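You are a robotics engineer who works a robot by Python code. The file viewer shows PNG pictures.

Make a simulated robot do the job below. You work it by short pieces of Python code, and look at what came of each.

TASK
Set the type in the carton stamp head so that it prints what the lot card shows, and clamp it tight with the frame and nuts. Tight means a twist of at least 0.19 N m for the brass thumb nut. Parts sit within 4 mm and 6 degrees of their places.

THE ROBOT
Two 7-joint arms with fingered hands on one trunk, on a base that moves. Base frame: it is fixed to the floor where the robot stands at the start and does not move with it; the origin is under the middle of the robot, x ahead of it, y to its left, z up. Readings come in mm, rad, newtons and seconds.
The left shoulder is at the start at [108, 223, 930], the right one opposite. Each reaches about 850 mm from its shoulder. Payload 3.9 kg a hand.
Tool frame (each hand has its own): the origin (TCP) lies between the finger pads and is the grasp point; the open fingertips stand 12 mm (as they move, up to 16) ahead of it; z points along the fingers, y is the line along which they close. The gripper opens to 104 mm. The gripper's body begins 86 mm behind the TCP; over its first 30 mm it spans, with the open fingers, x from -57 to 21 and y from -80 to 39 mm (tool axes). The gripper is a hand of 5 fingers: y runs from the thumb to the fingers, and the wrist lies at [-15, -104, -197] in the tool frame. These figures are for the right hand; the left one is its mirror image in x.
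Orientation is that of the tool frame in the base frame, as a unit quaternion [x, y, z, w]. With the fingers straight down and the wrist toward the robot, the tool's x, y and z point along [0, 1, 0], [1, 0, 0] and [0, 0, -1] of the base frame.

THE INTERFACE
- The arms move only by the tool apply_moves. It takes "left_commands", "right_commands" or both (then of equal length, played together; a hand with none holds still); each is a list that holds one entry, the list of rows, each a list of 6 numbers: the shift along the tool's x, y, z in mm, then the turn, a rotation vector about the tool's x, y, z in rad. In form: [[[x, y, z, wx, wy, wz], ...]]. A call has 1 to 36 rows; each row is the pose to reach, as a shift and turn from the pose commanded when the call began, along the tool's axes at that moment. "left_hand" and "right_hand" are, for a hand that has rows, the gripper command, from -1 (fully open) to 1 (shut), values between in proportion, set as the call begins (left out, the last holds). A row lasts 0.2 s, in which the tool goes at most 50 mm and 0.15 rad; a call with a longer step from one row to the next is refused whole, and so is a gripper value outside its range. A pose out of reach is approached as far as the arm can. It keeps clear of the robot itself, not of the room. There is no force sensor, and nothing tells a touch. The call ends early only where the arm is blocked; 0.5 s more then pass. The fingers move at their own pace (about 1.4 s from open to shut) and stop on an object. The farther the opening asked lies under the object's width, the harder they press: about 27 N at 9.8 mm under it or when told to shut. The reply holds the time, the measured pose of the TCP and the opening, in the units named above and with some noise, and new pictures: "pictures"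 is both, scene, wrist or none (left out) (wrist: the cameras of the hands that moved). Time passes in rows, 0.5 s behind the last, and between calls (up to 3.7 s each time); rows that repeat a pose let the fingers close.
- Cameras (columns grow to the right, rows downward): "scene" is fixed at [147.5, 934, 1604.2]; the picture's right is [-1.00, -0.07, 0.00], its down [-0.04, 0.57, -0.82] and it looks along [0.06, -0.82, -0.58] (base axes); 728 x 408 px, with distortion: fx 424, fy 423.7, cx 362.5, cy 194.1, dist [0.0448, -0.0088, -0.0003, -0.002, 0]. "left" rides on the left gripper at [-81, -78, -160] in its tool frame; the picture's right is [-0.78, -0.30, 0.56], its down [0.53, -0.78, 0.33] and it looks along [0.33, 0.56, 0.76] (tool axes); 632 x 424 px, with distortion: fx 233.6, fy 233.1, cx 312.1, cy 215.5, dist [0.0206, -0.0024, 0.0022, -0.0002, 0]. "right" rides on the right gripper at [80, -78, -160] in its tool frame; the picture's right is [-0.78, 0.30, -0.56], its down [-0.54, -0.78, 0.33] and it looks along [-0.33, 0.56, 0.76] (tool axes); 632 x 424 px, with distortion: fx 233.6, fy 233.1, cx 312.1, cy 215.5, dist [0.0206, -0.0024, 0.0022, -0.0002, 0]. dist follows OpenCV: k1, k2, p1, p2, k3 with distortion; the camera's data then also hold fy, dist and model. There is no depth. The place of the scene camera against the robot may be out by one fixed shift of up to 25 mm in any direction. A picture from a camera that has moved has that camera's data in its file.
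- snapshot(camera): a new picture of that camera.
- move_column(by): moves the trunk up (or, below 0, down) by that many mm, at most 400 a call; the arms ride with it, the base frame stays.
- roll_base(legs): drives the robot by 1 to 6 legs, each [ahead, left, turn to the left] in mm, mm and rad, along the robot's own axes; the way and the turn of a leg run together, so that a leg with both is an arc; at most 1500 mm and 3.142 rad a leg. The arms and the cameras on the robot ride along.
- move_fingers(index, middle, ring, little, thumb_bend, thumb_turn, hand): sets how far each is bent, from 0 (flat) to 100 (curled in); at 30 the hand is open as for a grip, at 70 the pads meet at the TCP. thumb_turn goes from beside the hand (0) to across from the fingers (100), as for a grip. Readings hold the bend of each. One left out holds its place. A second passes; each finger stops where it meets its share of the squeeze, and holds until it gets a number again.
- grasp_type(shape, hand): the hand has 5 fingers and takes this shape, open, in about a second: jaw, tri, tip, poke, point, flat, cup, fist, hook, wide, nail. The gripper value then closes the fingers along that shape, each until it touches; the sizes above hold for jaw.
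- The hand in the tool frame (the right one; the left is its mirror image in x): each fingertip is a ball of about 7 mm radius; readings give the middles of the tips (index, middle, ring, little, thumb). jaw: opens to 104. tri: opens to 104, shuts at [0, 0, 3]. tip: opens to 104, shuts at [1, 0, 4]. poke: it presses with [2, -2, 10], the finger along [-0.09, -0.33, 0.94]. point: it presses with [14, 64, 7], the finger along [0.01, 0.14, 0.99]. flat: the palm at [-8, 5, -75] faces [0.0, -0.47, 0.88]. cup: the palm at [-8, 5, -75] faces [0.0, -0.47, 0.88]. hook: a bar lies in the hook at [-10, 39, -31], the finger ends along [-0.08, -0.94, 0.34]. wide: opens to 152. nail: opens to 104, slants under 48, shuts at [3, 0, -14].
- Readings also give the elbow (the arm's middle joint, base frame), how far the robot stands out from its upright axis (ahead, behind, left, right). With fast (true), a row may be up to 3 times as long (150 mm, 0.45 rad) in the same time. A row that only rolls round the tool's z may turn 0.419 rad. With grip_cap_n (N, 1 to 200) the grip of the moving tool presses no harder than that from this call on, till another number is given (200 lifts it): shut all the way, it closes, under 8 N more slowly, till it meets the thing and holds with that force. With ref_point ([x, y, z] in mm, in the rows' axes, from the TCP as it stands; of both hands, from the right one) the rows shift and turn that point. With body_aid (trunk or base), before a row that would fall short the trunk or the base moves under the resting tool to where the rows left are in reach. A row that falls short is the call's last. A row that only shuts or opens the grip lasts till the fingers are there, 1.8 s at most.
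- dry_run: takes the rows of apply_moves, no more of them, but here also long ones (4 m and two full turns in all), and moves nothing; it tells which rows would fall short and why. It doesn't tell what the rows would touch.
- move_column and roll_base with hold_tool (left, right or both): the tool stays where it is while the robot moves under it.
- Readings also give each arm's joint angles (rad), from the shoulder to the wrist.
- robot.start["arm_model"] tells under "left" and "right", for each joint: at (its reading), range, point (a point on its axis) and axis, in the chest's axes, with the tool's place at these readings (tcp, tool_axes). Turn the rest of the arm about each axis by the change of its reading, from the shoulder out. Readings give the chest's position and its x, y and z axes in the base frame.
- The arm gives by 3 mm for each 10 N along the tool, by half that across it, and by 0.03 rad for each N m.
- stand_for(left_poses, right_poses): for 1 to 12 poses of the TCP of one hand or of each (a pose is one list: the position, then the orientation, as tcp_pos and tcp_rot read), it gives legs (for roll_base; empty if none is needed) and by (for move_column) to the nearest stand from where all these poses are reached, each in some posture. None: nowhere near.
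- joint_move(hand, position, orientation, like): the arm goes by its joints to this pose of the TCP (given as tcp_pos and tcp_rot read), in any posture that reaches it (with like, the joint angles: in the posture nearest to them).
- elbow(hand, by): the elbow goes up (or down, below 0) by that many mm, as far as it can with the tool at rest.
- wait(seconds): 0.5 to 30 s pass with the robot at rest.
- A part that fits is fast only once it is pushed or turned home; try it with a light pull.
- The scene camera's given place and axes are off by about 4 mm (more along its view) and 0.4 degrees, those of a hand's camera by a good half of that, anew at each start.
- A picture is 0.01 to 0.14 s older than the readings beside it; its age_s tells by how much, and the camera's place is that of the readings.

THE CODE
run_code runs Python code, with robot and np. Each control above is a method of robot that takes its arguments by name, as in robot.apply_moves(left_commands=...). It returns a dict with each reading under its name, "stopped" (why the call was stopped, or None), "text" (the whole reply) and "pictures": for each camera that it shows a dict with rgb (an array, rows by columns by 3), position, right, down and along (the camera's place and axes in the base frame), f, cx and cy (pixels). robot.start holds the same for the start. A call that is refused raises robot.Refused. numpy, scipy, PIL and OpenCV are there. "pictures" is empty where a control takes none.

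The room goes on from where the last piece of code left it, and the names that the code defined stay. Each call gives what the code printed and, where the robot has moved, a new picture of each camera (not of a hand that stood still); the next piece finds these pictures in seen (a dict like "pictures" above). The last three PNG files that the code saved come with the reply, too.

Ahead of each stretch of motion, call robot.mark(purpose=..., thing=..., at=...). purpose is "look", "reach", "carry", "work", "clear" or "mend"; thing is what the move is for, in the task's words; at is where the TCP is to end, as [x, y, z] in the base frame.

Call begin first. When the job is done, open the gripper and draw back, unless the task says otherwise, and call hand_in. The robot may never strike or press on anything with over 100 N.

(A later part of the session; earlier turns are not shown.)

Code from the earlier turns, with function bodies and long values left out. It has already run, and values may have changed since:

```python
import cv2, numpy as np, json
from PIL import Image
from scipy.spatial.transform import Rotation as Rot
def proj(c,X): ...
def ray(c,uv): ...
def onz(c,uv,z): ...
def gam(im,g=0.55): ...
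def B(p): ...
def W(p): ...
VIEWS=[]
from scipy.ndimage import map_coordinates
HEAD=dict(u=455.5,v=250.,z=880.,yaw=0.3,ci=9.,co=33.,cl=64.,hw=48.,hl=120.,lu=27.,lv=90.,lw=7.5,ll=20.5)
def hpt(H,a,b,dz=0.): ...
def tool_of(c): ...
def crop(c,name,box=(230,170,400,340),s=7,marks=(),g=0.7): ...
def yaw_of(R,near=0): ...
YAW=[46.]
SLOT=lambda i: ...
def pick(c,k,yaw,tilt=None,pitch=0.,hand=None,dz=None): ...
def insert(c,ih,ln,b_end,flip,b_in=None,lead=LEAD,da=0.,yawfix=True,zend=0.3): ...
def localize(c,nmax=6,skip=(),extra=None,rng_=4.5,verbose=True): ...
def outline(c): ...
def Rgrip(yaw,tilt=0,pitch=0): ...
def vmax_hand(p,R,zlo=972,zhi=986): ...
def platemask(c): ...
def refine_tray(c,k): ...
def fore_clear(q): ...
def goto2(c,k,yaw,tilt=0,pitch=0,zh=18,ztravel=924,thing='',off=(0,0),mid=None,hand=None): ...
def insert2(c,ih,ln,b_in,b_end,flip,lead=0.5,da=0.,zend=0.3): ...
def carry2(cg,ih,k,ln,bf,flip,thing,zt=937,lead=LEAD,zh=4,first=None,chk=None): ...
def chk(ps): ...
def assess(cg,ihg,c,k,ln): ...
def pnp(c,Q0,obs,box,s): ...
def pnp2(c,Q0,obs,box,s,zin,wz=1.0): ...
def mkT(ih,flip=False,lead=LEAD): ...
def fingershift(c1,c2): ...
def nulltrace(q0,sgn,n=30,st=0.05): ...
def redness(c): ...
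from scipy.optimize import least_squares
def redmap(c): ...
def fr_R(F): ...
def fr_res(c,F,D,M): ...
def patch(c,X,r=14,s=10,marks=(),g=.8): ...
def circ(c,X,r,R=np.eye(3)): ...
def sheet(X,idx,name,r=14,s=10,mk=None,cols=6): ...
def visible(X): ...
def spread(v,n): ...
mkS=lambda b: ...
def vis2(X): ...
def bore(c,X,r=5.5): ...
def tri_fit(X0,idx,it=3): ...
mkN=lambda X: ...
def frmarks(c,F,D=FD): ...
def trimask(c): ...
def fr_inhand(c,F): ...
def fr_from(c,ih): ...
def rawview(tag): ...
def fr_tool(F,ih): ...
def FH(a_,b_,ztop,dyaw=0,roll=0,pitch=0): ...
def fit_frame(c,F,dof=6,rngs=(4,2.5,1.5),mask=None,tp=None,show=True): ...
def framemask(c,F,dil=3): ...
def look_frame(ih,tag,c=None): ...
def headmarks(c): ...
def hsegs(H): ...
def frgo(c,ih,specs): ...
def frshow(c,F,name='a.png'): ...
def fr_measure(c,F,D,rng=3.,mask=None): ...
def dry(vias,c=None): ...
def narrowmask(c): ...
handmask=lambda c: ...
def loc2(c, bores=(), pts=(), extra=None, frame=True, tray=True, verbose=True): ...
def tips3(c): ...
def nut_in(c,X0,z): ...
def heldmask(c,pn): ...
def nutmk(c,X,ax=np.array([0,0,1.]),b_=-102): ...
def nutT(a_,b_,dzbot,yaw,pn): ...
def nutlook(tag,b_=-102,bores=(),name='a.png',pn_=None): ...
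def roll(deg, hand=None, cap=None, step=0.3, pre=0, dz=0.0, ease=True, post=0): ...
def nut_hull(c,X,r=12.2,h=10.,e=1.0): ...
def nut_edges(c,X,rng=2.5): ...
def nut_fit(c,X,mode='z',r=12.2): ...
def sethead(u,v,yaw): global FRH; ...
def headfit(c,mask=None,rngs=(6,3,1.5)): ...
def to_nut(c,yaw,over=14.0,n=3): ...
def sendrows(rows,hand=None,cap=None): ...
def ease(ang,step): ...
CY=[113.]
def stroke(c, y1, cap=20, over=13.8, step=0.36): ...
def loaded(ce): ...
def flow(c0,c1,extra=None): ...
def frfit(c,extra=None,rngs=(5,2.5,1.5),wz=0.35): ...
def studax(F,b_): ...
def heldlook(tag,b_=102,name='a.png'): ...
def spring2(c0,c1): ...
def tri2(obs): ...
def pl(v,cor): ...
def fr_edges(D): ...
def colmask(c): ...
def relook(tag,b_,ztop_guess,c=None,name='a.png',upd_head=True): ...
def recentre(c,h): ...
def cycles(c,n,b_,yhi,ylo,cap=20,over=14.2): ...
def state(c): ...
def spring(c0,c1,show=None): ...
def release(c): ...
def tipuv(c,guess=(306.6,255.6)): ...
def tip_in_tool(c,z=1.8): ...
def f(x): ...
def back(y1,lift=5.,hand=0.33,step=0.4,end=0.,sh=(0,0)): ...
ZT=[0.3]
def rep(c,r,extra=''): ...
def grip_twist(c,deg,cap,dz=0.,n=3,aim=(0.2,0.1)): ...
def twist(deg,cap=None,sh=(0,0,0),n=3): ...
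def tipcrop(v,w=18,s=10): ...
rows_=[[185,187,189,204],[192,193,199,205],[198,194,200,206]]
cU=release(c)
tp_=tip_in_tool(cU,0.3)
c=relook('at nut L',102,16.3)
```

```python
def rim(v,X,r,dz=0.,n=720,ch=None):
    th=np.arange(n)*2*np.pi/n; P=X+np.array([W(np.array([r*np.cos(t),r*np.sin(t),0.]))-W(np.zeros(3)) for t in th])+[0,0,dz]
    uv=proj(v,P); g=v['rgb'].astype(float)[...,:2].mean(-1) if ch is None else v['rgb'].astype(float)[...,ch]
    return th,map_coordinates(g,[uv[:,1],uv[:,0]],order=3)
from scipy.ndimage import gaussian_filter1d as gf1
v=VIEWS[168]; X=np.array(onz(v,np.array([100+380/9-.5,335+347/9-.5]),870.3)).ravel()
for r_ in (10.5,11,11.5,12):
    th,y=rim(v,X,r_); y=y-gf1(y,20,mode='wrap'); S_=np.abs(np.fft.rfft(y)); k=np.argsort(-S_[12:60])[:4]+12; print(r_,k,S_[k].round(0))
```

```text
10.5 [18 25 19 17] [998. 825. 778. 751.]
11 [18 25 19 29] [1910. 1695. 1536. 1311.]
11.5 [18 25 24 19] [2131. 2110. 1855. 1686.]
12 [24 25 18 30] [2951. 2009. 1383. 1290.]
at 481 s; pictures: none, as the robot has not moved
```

```python
def phase(v,zt=1.0,plot=False):
    uv=tipuv(v); X=np.array(onz(v,uv,(v['tp']+v['tR']@np.r_[0,0,zt])[2])).ravel()
    # top face centre by the stud; highlight arc on the rim facing the camera
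    best=[]
    for r_ in (11.0,11.6):
        th,y=rim(v,X,r_,dz=-0.9,ch=2); sm=gf1(y,22,mode='wrap'); hp=y-sm
        cam=B(v['position'])-B(X); az=np.arctan2(cam[1],cam[0]); dd=np.angle(np.exp(1j*(th-az)))
        w=np.clip(sm-np.percentile(sm,35),0,None)*np.exp(-(dd/1.0)**4)
        uvp=proj(v,X+np.array([W(np.array([r_*np.cos(t),r_*np.sin(t),0.]))-W(np.zeros(3)) for t in th])).round().astype(int); rgb=v['rgb'][uvp[:,1],uvp[:,0]].astype(float); w=w*gf1((rgb[:,0]>rgb[:,1]*1.0)*1.,8,mode='wrap')**2
        best.append((hp*w*np.exp(-24j*th)).sum()/w.sum())
    z=np.mean(best); ph=(-np.degrees(np.angle(z))/24)%15; ty=yaw_of(v['tR'],0)
    return ph,(ph-ty)%15,abs(z)
for i in [179,181,183,185,187,189,192,193,194,195,196,197,198,199,200,201,202,203,204,205,207,208]:
    v=VIEWS[i]; p_=phase(v); print(i,v['tag'],round(yaw_of(v['R'],0)),'phase bench %.1f  in hand %.1f  amp %.1f'%p_)
```

```text
179 at nut L 125 phase bench 5.7  in hand 0.6  amp 4.9
181 at nut 125 phase bench 4.2  in hand 14.4  amp 3.7
183 at nut 125 phase bench 12.2  in hand 7.0  amp 4.2
185 at nut 125 phase bench 8.2  in hand 3.0  amp 3.9
187 at nut 125 phase bench 2.0  in hand 12.0  amp 5.2
189 at nut 125 phase bench 11.6  in hand 6.5  amp 3.8
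192 at nut L 20 phase bench 5.4  in hand 0.3  amp 4.4
193 slid L 15 phase bench 1.6  in hand 1.2  amp 4.8
194 twist -3 phase bench 14.1  in hand 1.9  amp 2.4
195 twist -39 phase bench 7.3  in hand 1.5  amp 3.1
196 twist -75 phase bench 3.5  in hand 3.4  amp 0.5
197 released -75 phase bench 11.8  in hand 11.9  amp 0.8
198 at nut L 45 phase bench 14.4  in hand 14.4  amp 3.2
199 twist 15 phase bench 6.7  in hand 6.7  amp 5.1
200 twist -15 phase bench 9.4  in hand 9.5  amp 4.1
201 twist -45 phase bench 9.8  in hand 9.9  amp 1.6
202 twist -75 phase bench 8.6  in hand 8.5  amp 0.3
203 released -75 phase bench 3.4  in hand 3.3  amp 1.0
204 at nut L 125 phase bench 0.7  in hand 10.4  amp 3.9
205 twist 25 phase bench 1.1  in hand 5.7  amp 5.0
207 released -25 phase bench 3.2  in hand 13.4  amp 3.8
208 at nut L 50 phase bench 0.7  in hand 10.7  amp 3.6
at 481 s; pictures: none, as the robot has not moved
```

```python
_rep=rep
def rep(c,r,extra=''):
    s=_rep(c,r,extra); print('      knurl bench %.1f in hand %.1f amp %.1f'%phase(c,ZT[0]+.7)); return s
c,stop=grip_twist(c,0,20,n=1)
c,stop=twist(10,n=1)
```

```text
t 481.9 corr [ 0.7 -0.9  0. ] yaw 50 B [459.  348.9 895.4] lag 0.26 shear -0.7 tips [[8.2, 16.3, 4.2], [-7.0, 23.3, 4.7], [-0.1, -19.5, 3.2]] circle [-8.   1.2 22.1] tip [-0.08  0.74] 
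      knurl bench 1.5 in hand 11.3 amp 3.5
t 482.7  yaw 40 B [459.4 348.1 894.4] lag 0.02 shear -1.0 tips [[9.0, 16.1, 4.2], [-8.9, 17.1, 2.4], [-1.0, -14.8, 2.2]] circle [-0.8  2.2 17. ] tip [0.5  1.69] 
      knurl bench 2.3 in hand 7.3 amp 5.4
at 483 s; pictures: scene, right, a.png
```

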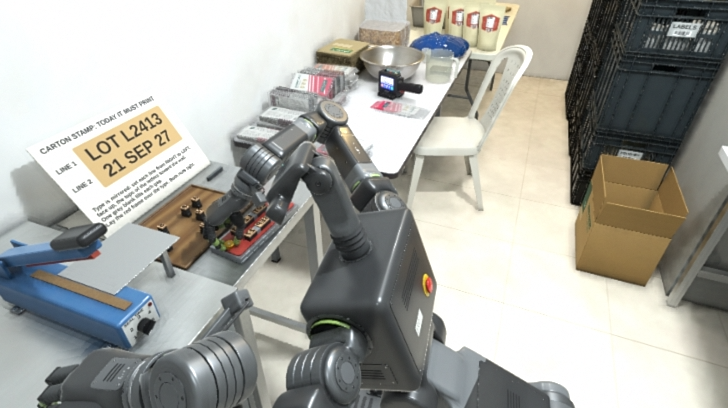

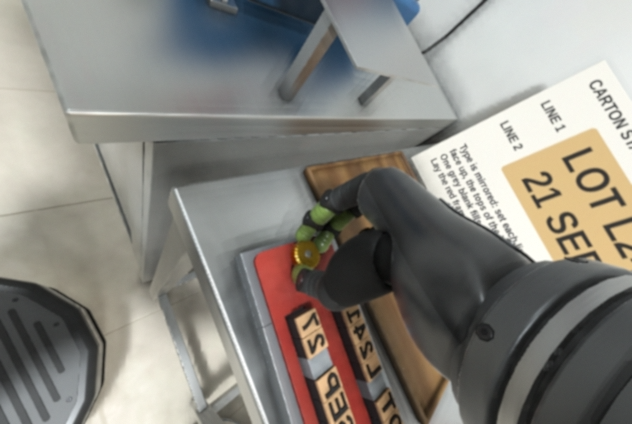

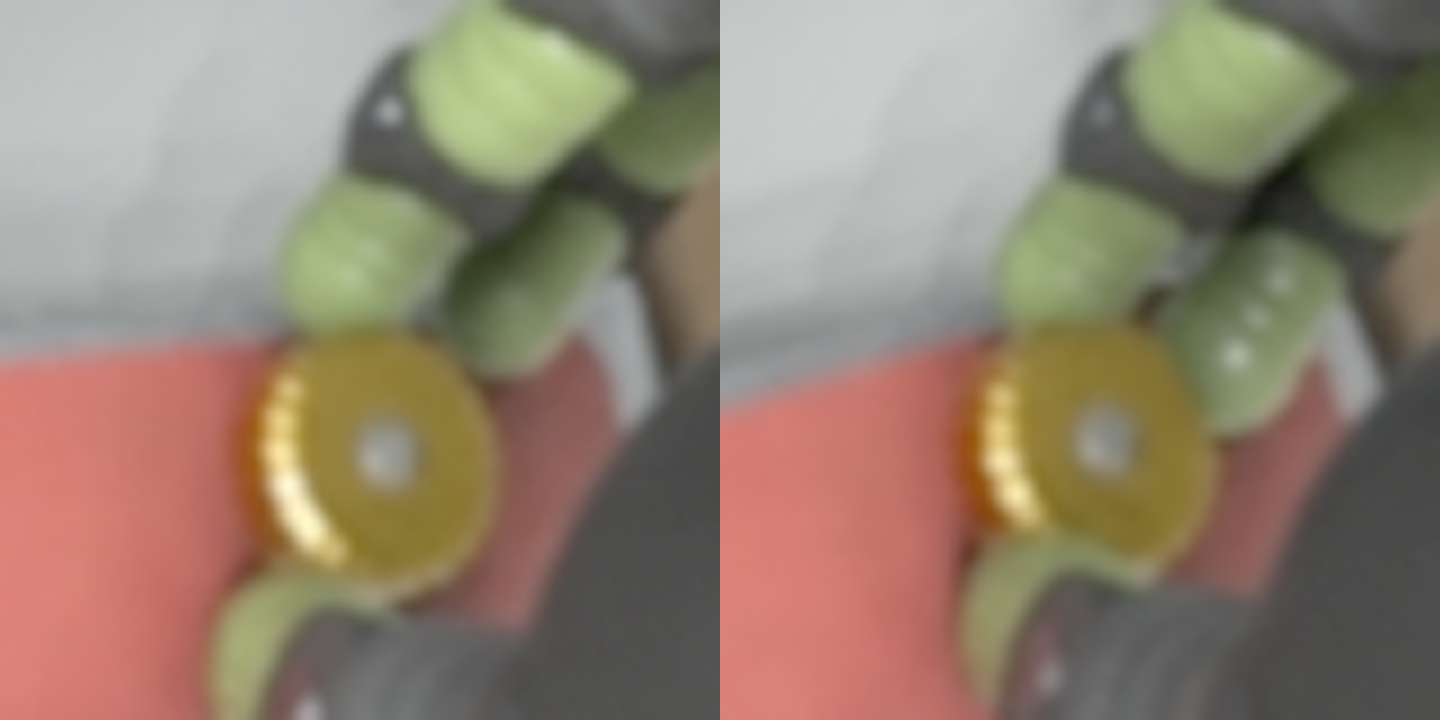

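```python
c,stop=twist(7,n=1)
```

```text
t 483.3  yaw 33 B [457.1 348.1 895.3] lag 0.27 shear -2.6 tips [[8.6, 14.7, 2.7], [-10.3, 17.9, 0.9], [-3.5, -15.8, 2.2]] circle [-3.3  1.8 17.6] tip [-0.64  2.09] 
      knurl bench 3.4 in hand 0.1 amp 5.7
at 483 s; pictures: scene, right, a.png
```

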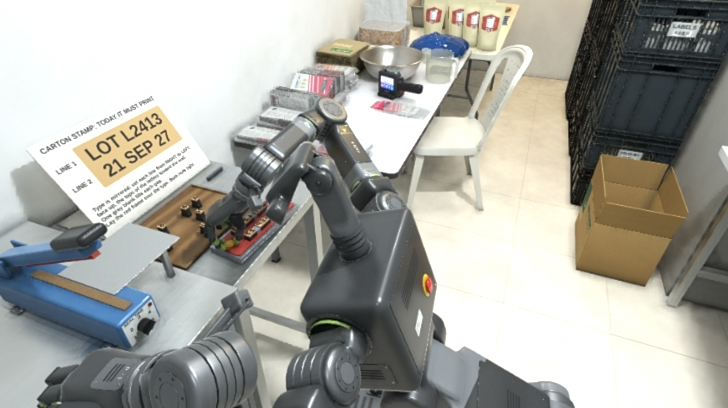

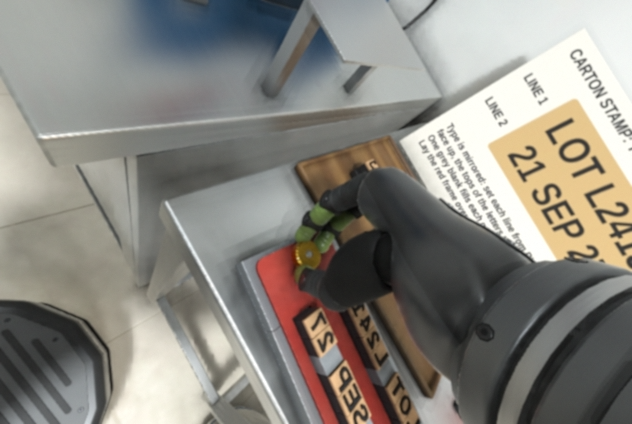

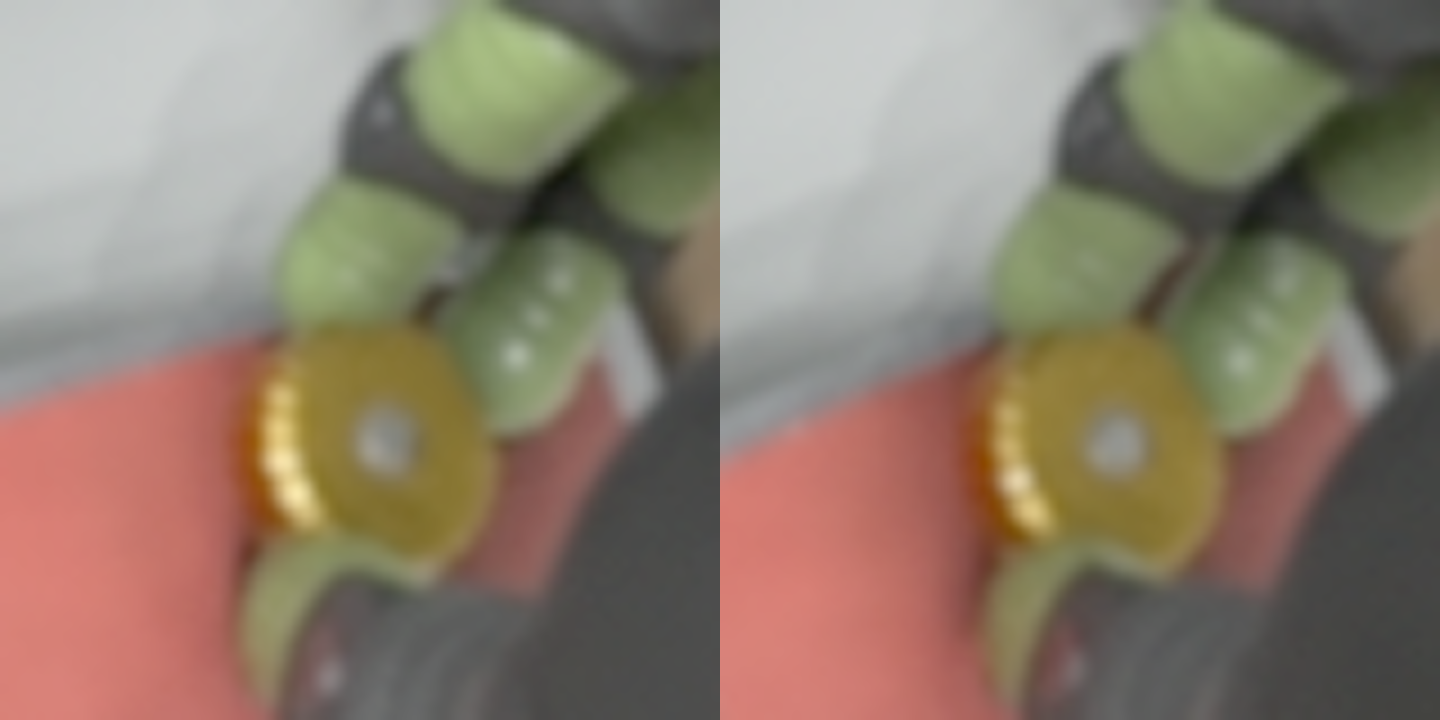

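```python
c,stop=twist(6,n=1)
```

```text
t 484.0  yaw 27 B [456.9 348.2 895.4] lag 0.49 shear -4.2 tips [[8.6, 14.7, 2.7], [-10.3, 17.9, 0.9], [-5.1, -13.9, 1.9]] circle [-3.1  2.7 16.8] tip [-0.72  2.26] 
      knurl bench 3.0 in hand 5.3 amp 5.7
at 484 s; pictures: scene, right, a.png
```

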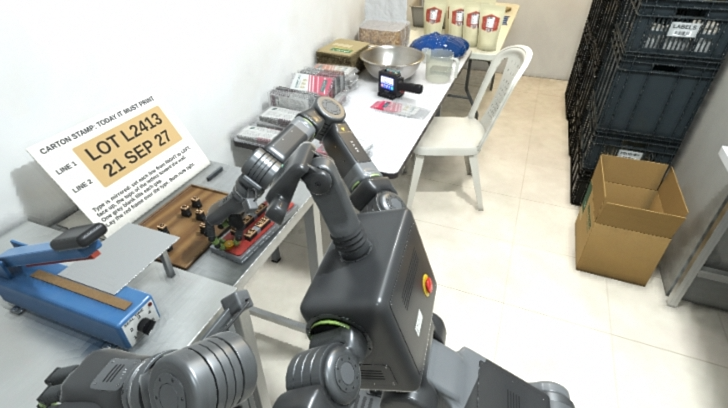

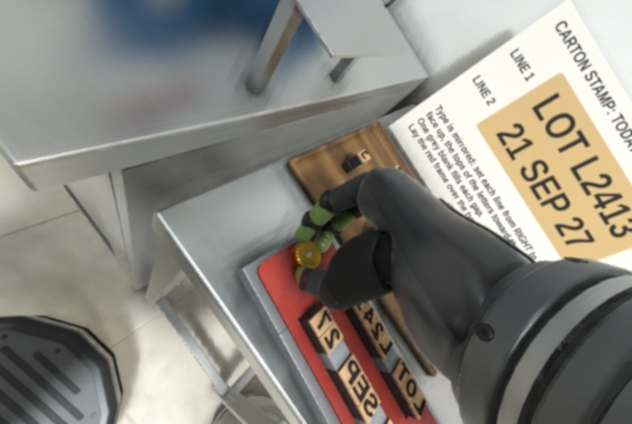

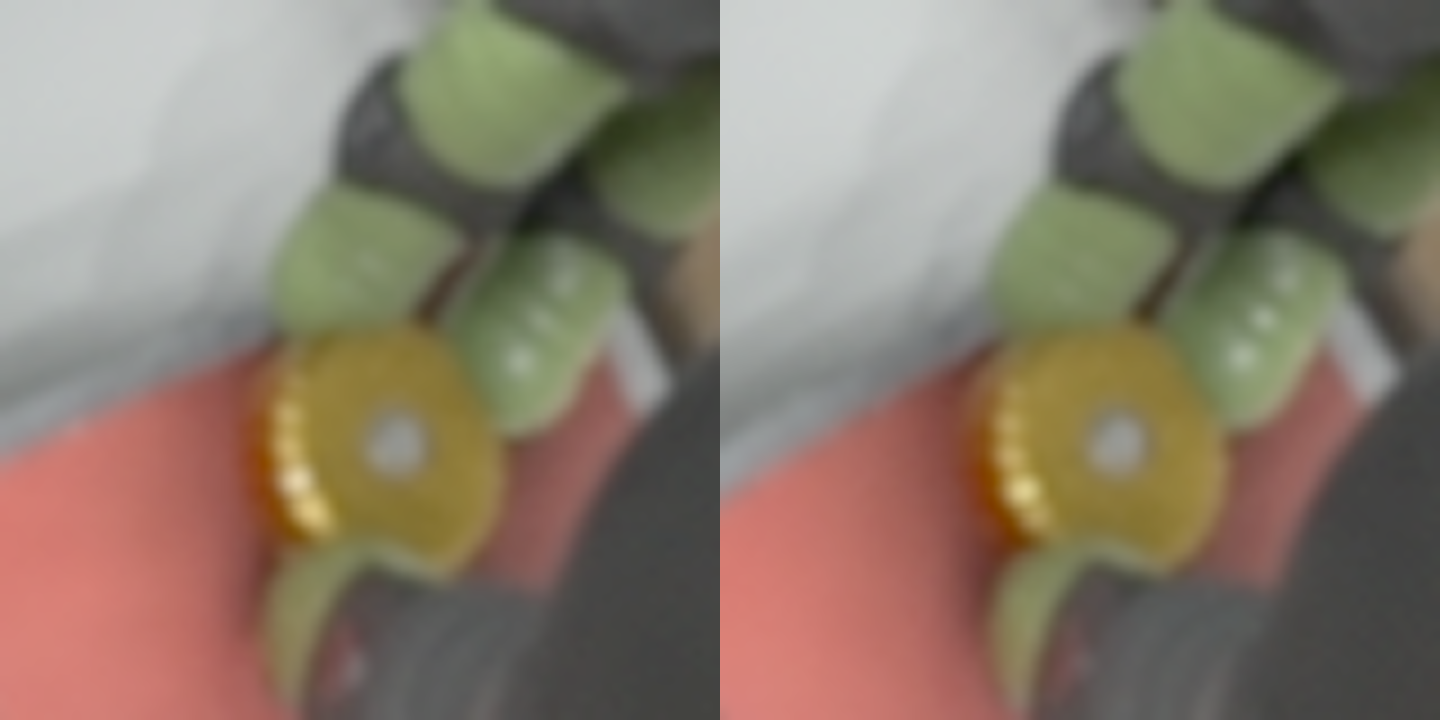

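```python
cT=c; cU=release(c); print(tip_in_tool(cU,0.3),phase(cU))
Image.fromarray(np.hstack([crop(v,None,box=(265,205,345,285),s=9,g=.6) for v in VIEWS[-2:]])).save('b.png')
```

```text
t 485.6 lag 0.08 [[8.4, 22.5, 2.7], [-9.0, 24.4, 2.5], [2.1, -25.6, 2.7]]
n 228 near 4 turn deg (u,v,z) [-0.048 -0.085 -0.377] TCP shift [ 1.48 -0.46 -0.01] sd [0.01 0.01 0.01 0.07 0.11 0.07] mad 0.07 -> twist 0.22 N m
(array([307.35, 254.31]), array([0.34, 1.08, 0.3 ])) (np.float64(4.436986883437277), np.float64(7.351558299758452), np.float64(4.323648350594299))
at 486 s; pictures: scene, right, b.png
```

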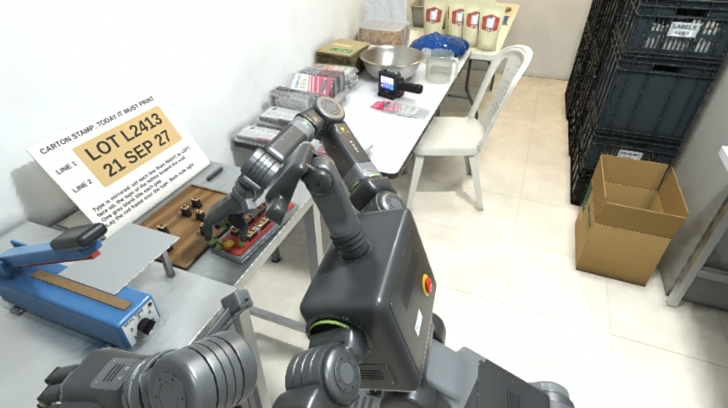

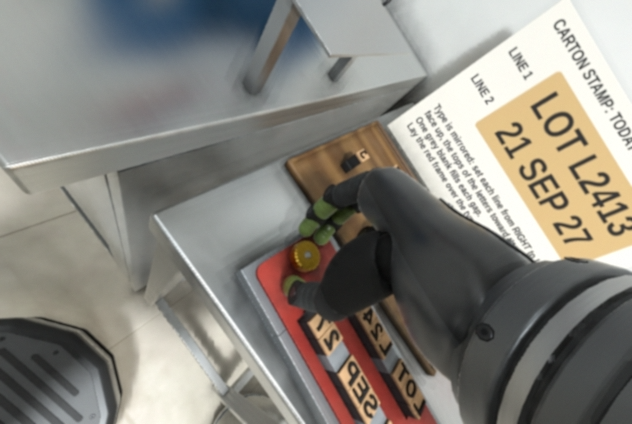

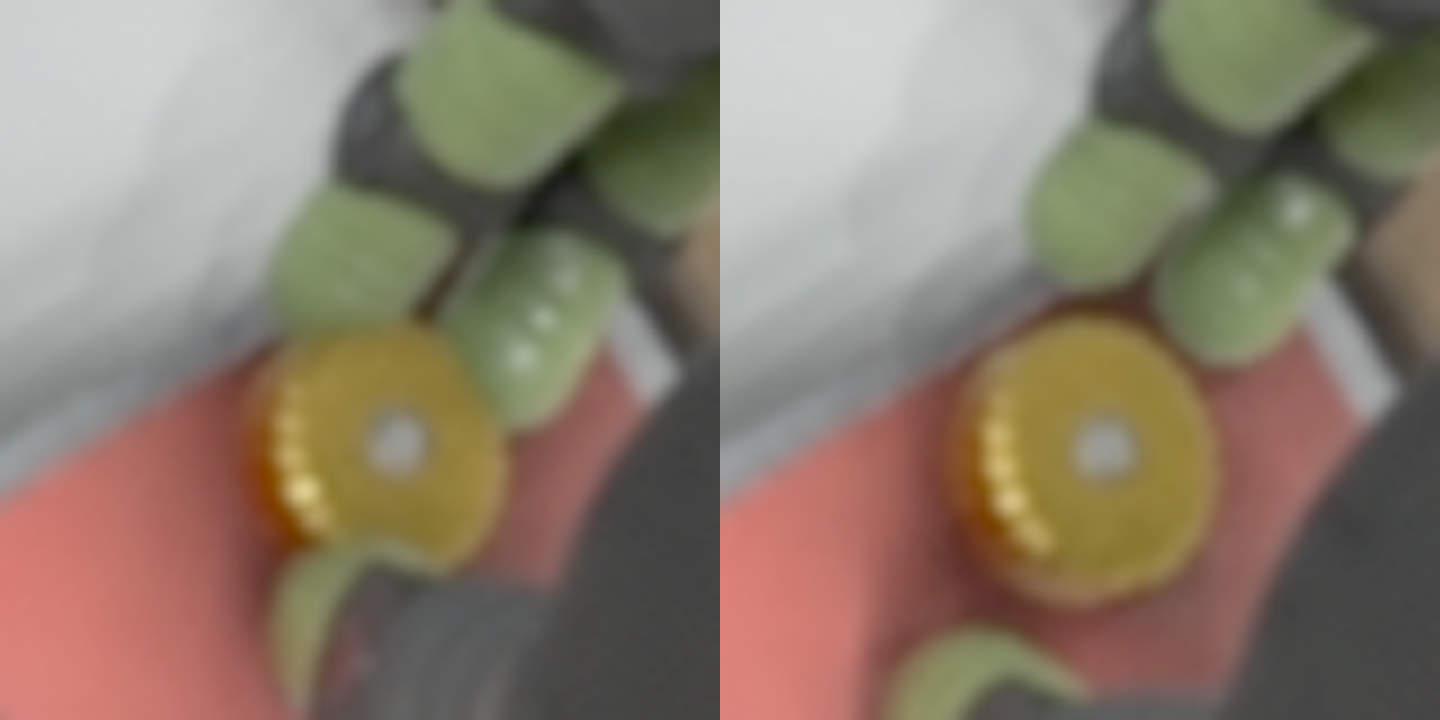

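```python
def grip_twist(c,deg,cap,dz=0.,n=3,aim=(0.2,0.1),pre=3):
    d=np.r_[tip_in_tool(c,ZT[0])[1][:2]-aim,dz]; d[:2][abs(d[:2])<0.35]=0; ang=np.radians(deg); ZT[0]-=dz
    r=sendrows([np.r_[d,0,0,0]]*pre+[np.r_[d,0,0,ang*s] for s in np.arange(1,n+1)/n],1,cap); CY[0]-=deg; YAW[0]=CY[0]
    c=rawview('twist'); return c,rep(c,r,'corr %s'%d.round(1))
c,stop=grip_twist(cU,20,22,dz=-1.3,n=2)
```

```text
t 487.1 corr [ 0.   1.  -1.3] yaw 7 B [461.  351.  894.4] lag 0.29 shear -2.8 tips [[8.2, 14.8, 2.5], [-9.3, 17.9, 3.0], [-3.4, -15.1, 2.3]] circle [-3.1  2.  17.1] tip [-2.35  2.84] 
      knurl bench 3.2 in hand 11.0 amp 5.7
at 487 s; pictures: scene, right, a.png
```

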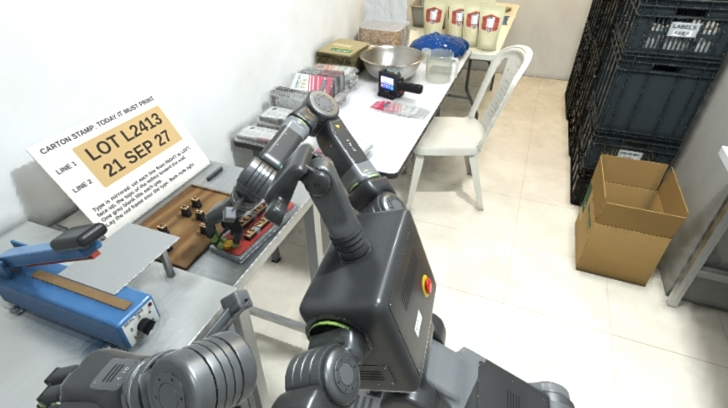

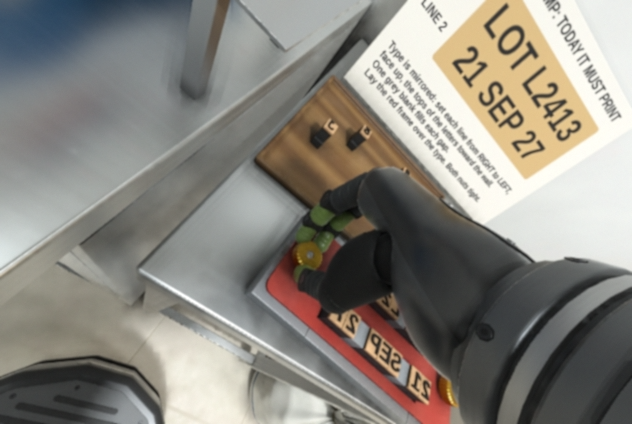

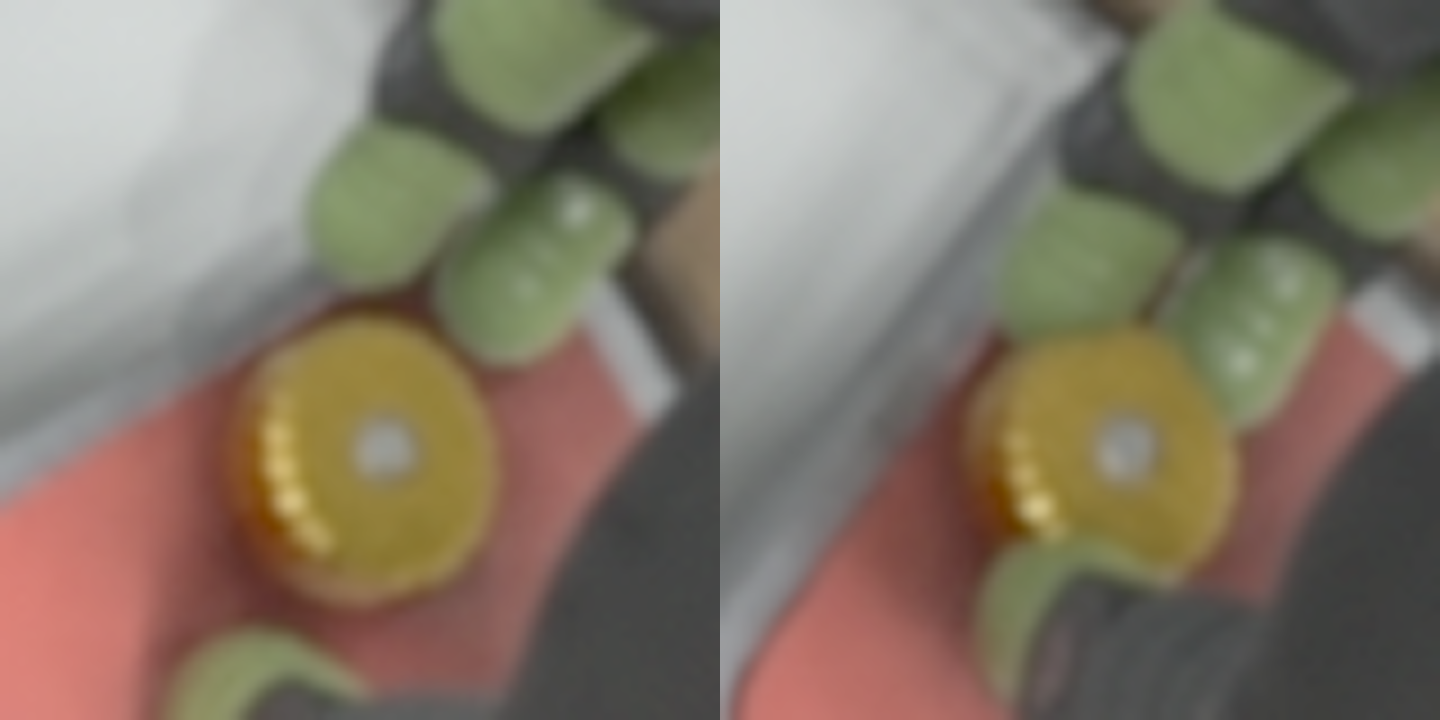

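```python
c,stop=twist(8,n=1)
```

```text
t 487.8  yaw -1 B [461.6 349.8 895. ] lag 0.04 shear -1.2 tips [[8.2, 14.8, 2.5], [-9.3, 17.9, 3.0], [-1.8, -15.4, 1.1]] circle [-3.1  1.8 17.2] tip [-2.17  2.79] 
      knurl bench 10.0 in hand 10.9 amp 0.3
at 488 s; pictures: scene, right, a.png
```

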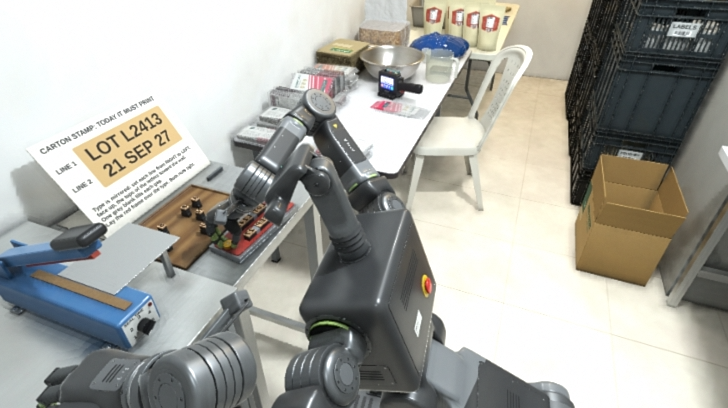

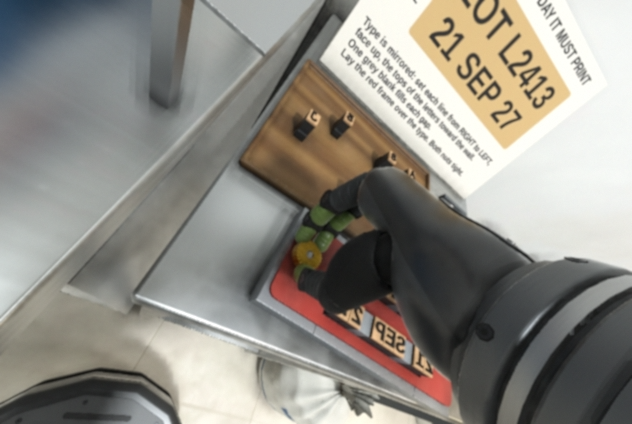

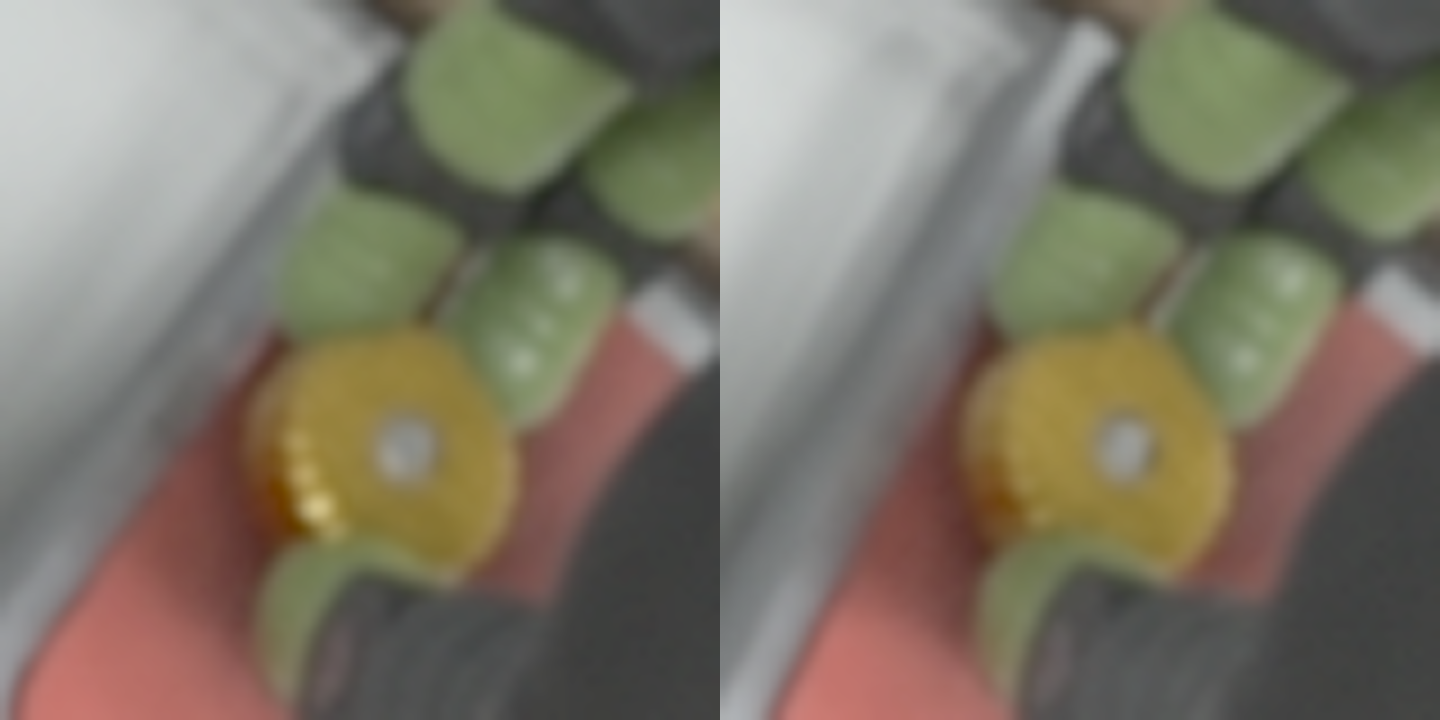

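```python
c,stop=twist(10,n=1)
if state(c)[2][2]>15.8: c,stop=twist(6,n=1)
Image.fromarray(np.hstack([tipcrop(v) for v in VIEWS[-4:]])).save('b.png')
```

```text
t 488.4  yaw -11 B [461.8 350.2 894.9] lag 0.24 shear -0.9 tips [[8.2, 14.8, 2.5], [-9.3, 17.9, 3.0], [-1.5, -15.2, 1.4]] circle [-3.1  1.9 17.2] tip [-2.14  3.13] 
      knurl bench 7.6 in hand 3.3 amp 5.7
t 489.0  yaw -17 B [462.1 350.  894.9] lag 0.03 shear -0.9 tips [[8.2, 15.8, 3.2], [-9.3, 17.9, 3.0], [-1.5, -15.2, 1.4]] circle [-2.3  2.1 17.3] tip [-1.78  3.09] 
      knurl bench 2.6 in hand 4.4 amp 6.2
at 489 s; pictures: scene, right, a.png, b.png
```

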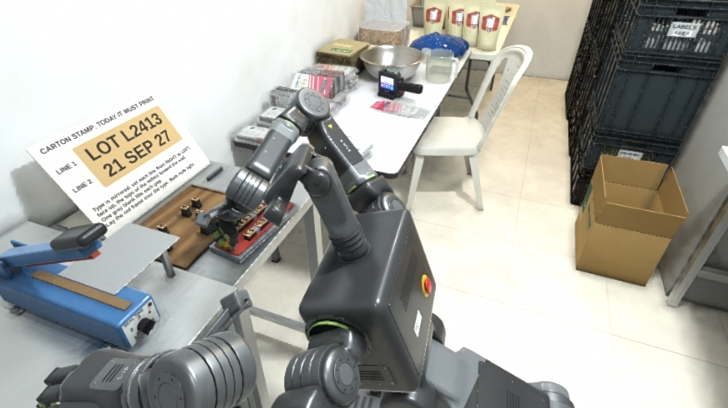

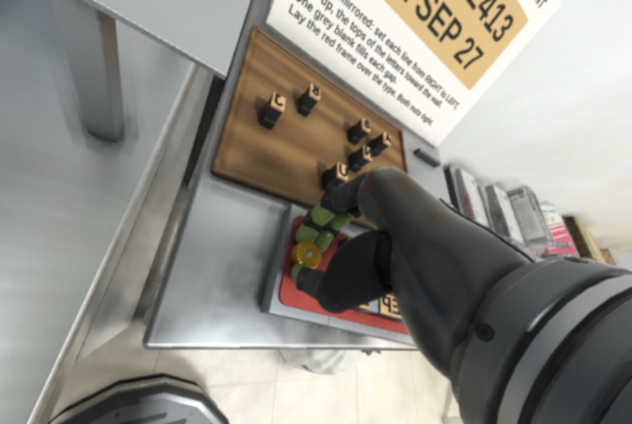

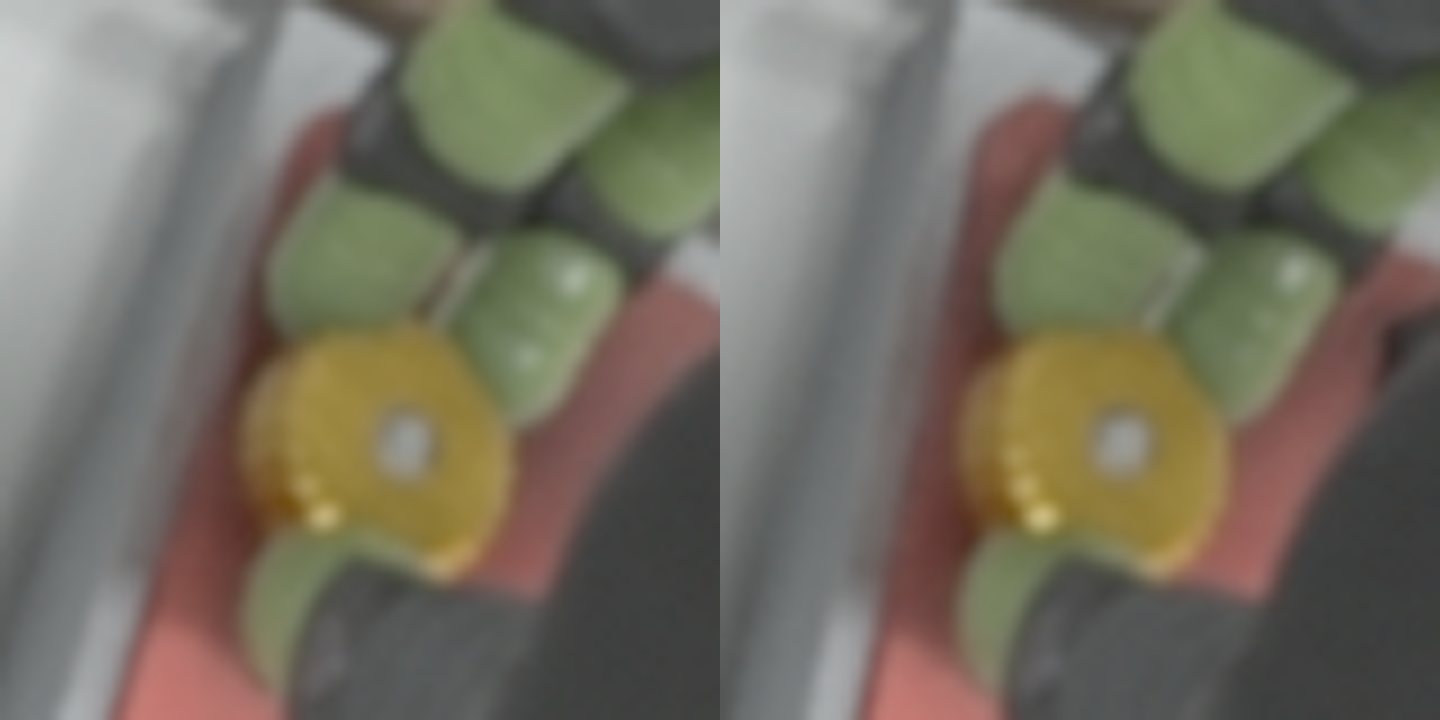

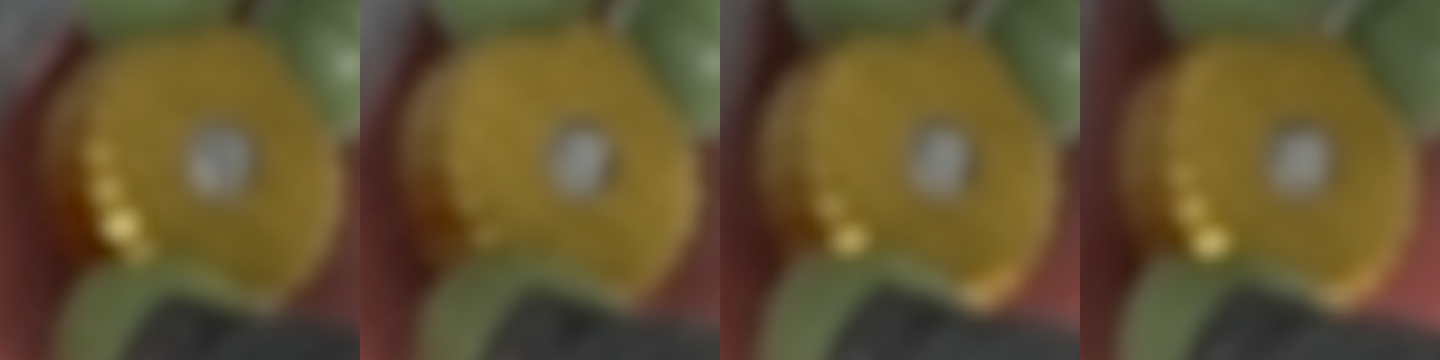

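```python
for k in range(2):
    c,stop=twist(20,n=2); lag,sh,cc_=state(c)
    if cc_[2]<15.9 or sh<-3 or lag>0.45: break
Image.fromarray(np.hstack([tipcrop(v) for v in VIEWS[-4:]])).save('b.png')
```

```text
t 489.9  yaw -37 B [462.5 347.4 895.7] lag -0.20 shear 10.1 tips [[6.9, 9.6, 2.4], [-8.2, 9.2, 0.1], [9.5, 2.0, -4.5]] circle [-0.5  2.8 10. ] tip [ 1.78 -0.68] 
      knurl bench 13.7 in hand 5.8 amp 1.8
at 490 s; pictures: scene, right, a.png, b.png
```

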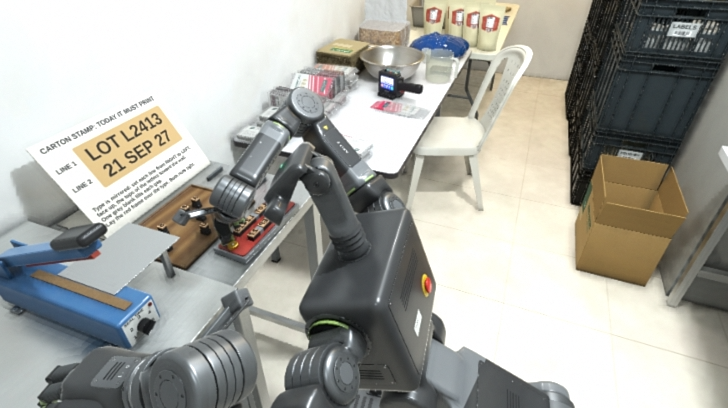

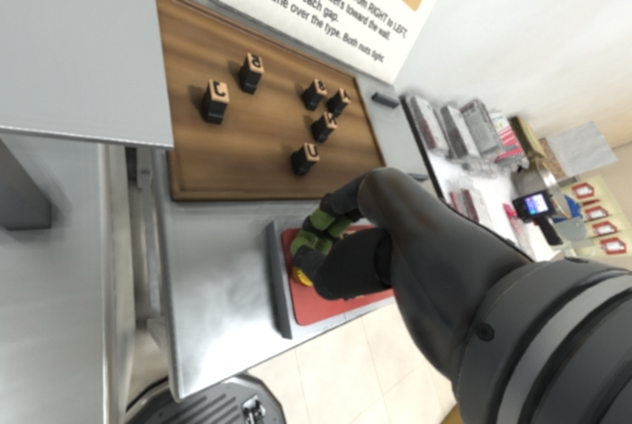

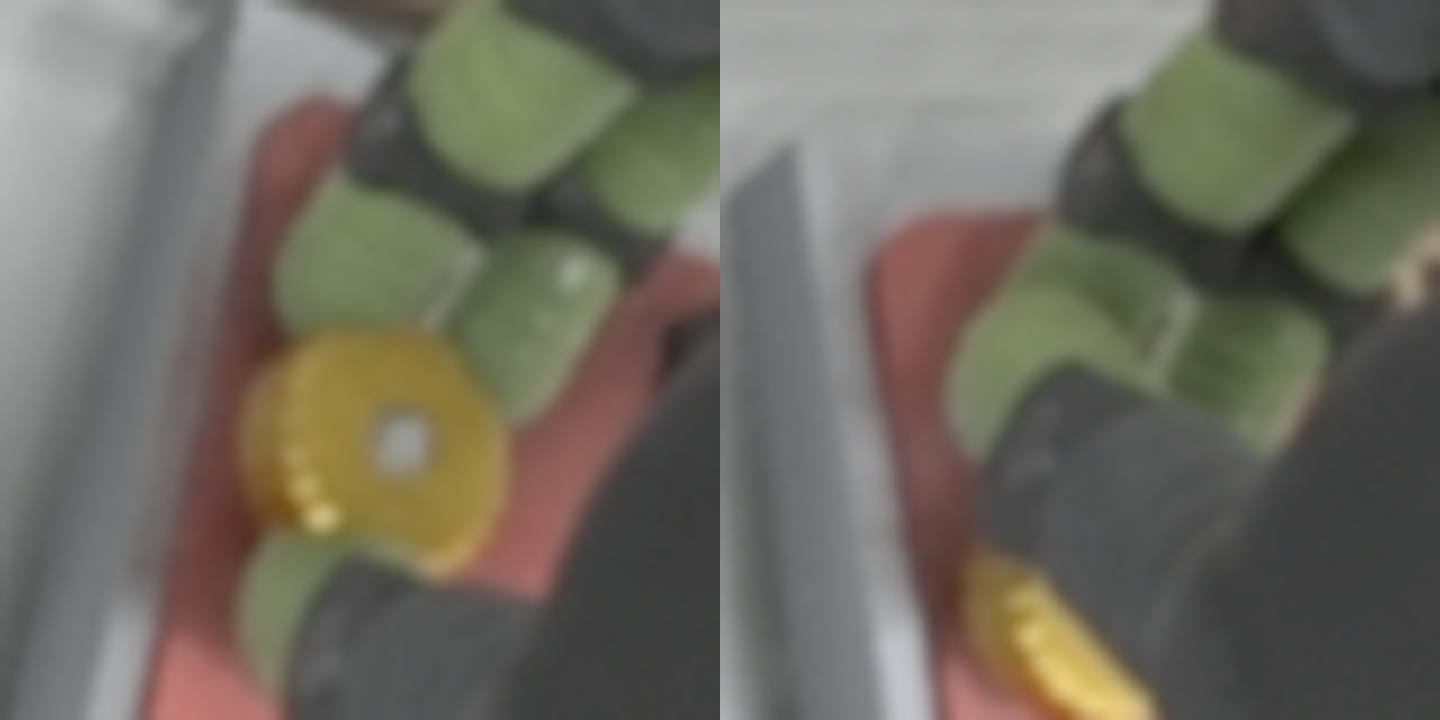

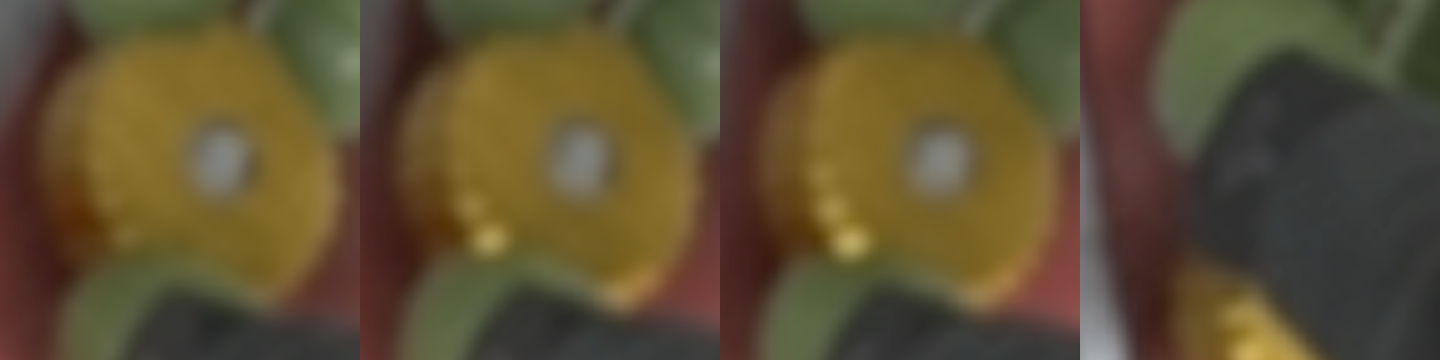

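```python
from scipy.sparse import lil_matrix
def gray(v): return cv2.cvtColor(np.clip(v['rgb'],0,255).astype(np.uint8),cv2.COLOR_RGB2GRAY)
def depthpts(v,uv):
    d=np.array(ray(v,uv)); P0=v['position']; dz=np.minimum(d[:,2],-1e-3); t=(866-P0[2])/dz; Xb=np.array([B(x) for x in P0+d*t[:,None]])
    bench=(Xb[:,0]>400)&(Xb[:,0]<800)&(Xb[:,1]>0)&(Xb[:,1]<430); mid=(Xb[:,0]>380)&~bench
    tc=(770-B(P0)[0])/np.maximum(np.array([B(x)-B(np.zeros(3)) for x in d])[:,0],1e-3)
    t=np.where(bench,t,np.where(mid,np.minimum(np.minimum(t,tc),900),np.minimum((50-P0[2])/dz,1500))); return P0+d*t[:,None]
def headmask(v):
    m=np.zeros((424,632),np.uint8); P=np.array([hpt(HEAD,a,b,z) for a in(-62,62) for b in(-60,135) for z in(-18,20)]); cv2.fillConvexPoly(m,cv2.convexHull(proj(v,P).round().astype(np.int32)),1); return m>0
def pairmatch(v0,v1):
    g0,g1=gray(v0),gray(v1); bad0=cv2.dilate((narrowmask(v0)|headmask(v0)).astype(np.uint8),np.ones((21,21),np.uint8))>0; bad1=cv2.dilate((narrowmask(v1)|headmask(v1)).astype(np.uint8),np.ones((21,21),np.uint8))>0
    p0=cv2.goodFeaturesToTrack(g0,400,0.004,6,mask=(~bad0).astype(np.uint8))[:,0]; X=depthpts(v0,p0); out=[]; k=7; gx,gy=np.meshgrid(np.arange(-k,k+1.),np.arange(-k,k+1.))
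    for p,x in zip(p0,X):
        if (x-v1['position'])@v1['along']<30: continue
        X3=depthpts(v0,np.array([p,p+[1,0],p+[0,1]])); X3=v0['position']+np.array(ray(v0,np.array([p,p+[1,0],p+[0,1]])))*np.linalg.norm(x-v0['position']); q=proj(v1,X3); A=np.stack([q[1]-q[0],q[2]-q[0]],1)
        if not(12<p[0]<620 and 12<p[1]<412 and 16<q[0][0]<616 and 16<q[0][1]<408) or bad1[int(q[0][1]),int(q[0][0])]: continue
        T0=map_coordinates(g0.astype(np.float32),[p[1]+gy,p[0]+gx],order=1); S=k+9; hx,hy=np.meshgrid(np.arange(-S,S+1.),np.arange(-S,S+1.))
        I1=map_coordinates(g1.astype(np.float32),[q[0][1]+A[1,0]*hx+A[1,1]*hy,q[0][0]+A[0,0]*hx+A[0,1]*hy],order=1,mode='nearest')
        R_=cv2.matchTemplate(I1,T0,cv2.TM_CCOEFF_NORMED); j,i=np.unravel_index(R_.argmax(),R_.shape)
        if R_[j,i]<0.9 or min(i,j)<1 or max(i,j)>R_.shape[0]-2: continue
        N=R_[j-1:j+2,i-1:i+2]; g=np.array([N[1,2]-N[1,0],N[2,1]-N[0,1]])/2; H=np.array([[N[1,2]+N[1,0]-2*N[1,1],(N[2,2]+N[0,0]-N[0,2]-N[2,0])/4],[0,N[2,1]+N[0,1]-2*N[1,1]]]); H[1,0]=H[0,1]
        if np.linalg.eigvalsh(-H)[0]<0.015: continue
        d=np.array([i-9,j-9.])-np.linalg.solve(H,g); out.append((p,q[0]+A@d))
    return np.array([o[0] for o in out]),np.array([o[1] for o in out])
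def relyaw(v0,v1):
    p0,p1=pairmatch(v0,v1); d0=np.array(ray(v0,p0)); d1=np.array(ray(v1,p1))
    def f(x):
        R=Rot.from_rotvec(W(np.radians(x[:3]))-W(np.zeros(3))).as_matrix(); c1=v1['tp']+(W(x[3:])-W(np.zeros(3)))+R@(v1['position']-v1['tp']); t=c1-v0['position']; e=d1@R.T
        n=np.cross(t,d0); n/=np.linalg.norm(n,axis=1)[:,None]; return np.r_[(n*e).sum(1)*233/0.2,x[3:]/1.2,x[:3]/0.5]
    s=least_squares(f,np.zeros(6),loss='soft_l1'); sd=np.sqrt(np.diag(np.linalg.pinv(s.jac.T@s.jac)))
    return yaw_of(v1['tR'],0)+s.x[2]-yaw_of(v0['tR'],0),sd[2],len(p0),B(v1['tp']-v0['tp'])-B(np.zeros(3))+s.x[3:]
sethead(451.5,247,-4.6)
cmd=[50,50,40,33,27,27,7,-1,-11,-17]; acc=0
for k in range(9):
    d,sd,n,t=relyaw(VIEWS[208+k],VIEWS[209+k]); acc+=d-(cmd[k+1]-cmd[k]); print(209+k,VIEWS[209+k]['tag'],cmd[k+1],'step %.2f sd %.2f n %d  lag since 208: %.2f'%(d,sd,n,acc),t.round(1))
```

```text
209 twist 50 step 0.09 sd 0.02 n 115  lag since 208: 0.09 [-3.4 -0.8 -0.5]
210 twist 40 step -10.14 sd 0.09 n 80  lag since 208: -0.05 [-0.  -1.6 -0.3]
211 twist 33 step -6.67 sd 0.06 n 141  lag since 208: 0.28 [-0.6  2.  -0.1]
212 twist 27 step -5.70 sd 0.06 n 199  lag since 208: 0.58 [-0.2 -0.2  0. ]
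213 released 27 step -0.36 sd 0.01 n 246  lag since 208: 0.22 [ 1.8 -0.4  1. ]
214 twist 7 step -19.70 sd 0.14 n 166  lag since 208: 0.52 [ 0.4  2.7 -0.1]
215 twist -1 step -8.07 sd 0.08 n 237  lag since 208: 0.45 [ 0.1 -1.4  0.6]
216 twist -11 step -9.73 sd 0.08 n 195  lag since 208: 0.72 [-0.6  0.6  0.6]
217 twist -17 step -6.17 sd 0.05 n 203  lag since 208: 0.55 [-0.5 -0.2  0.4]
at 490 s; pictures: none, as the robot has not moved
```

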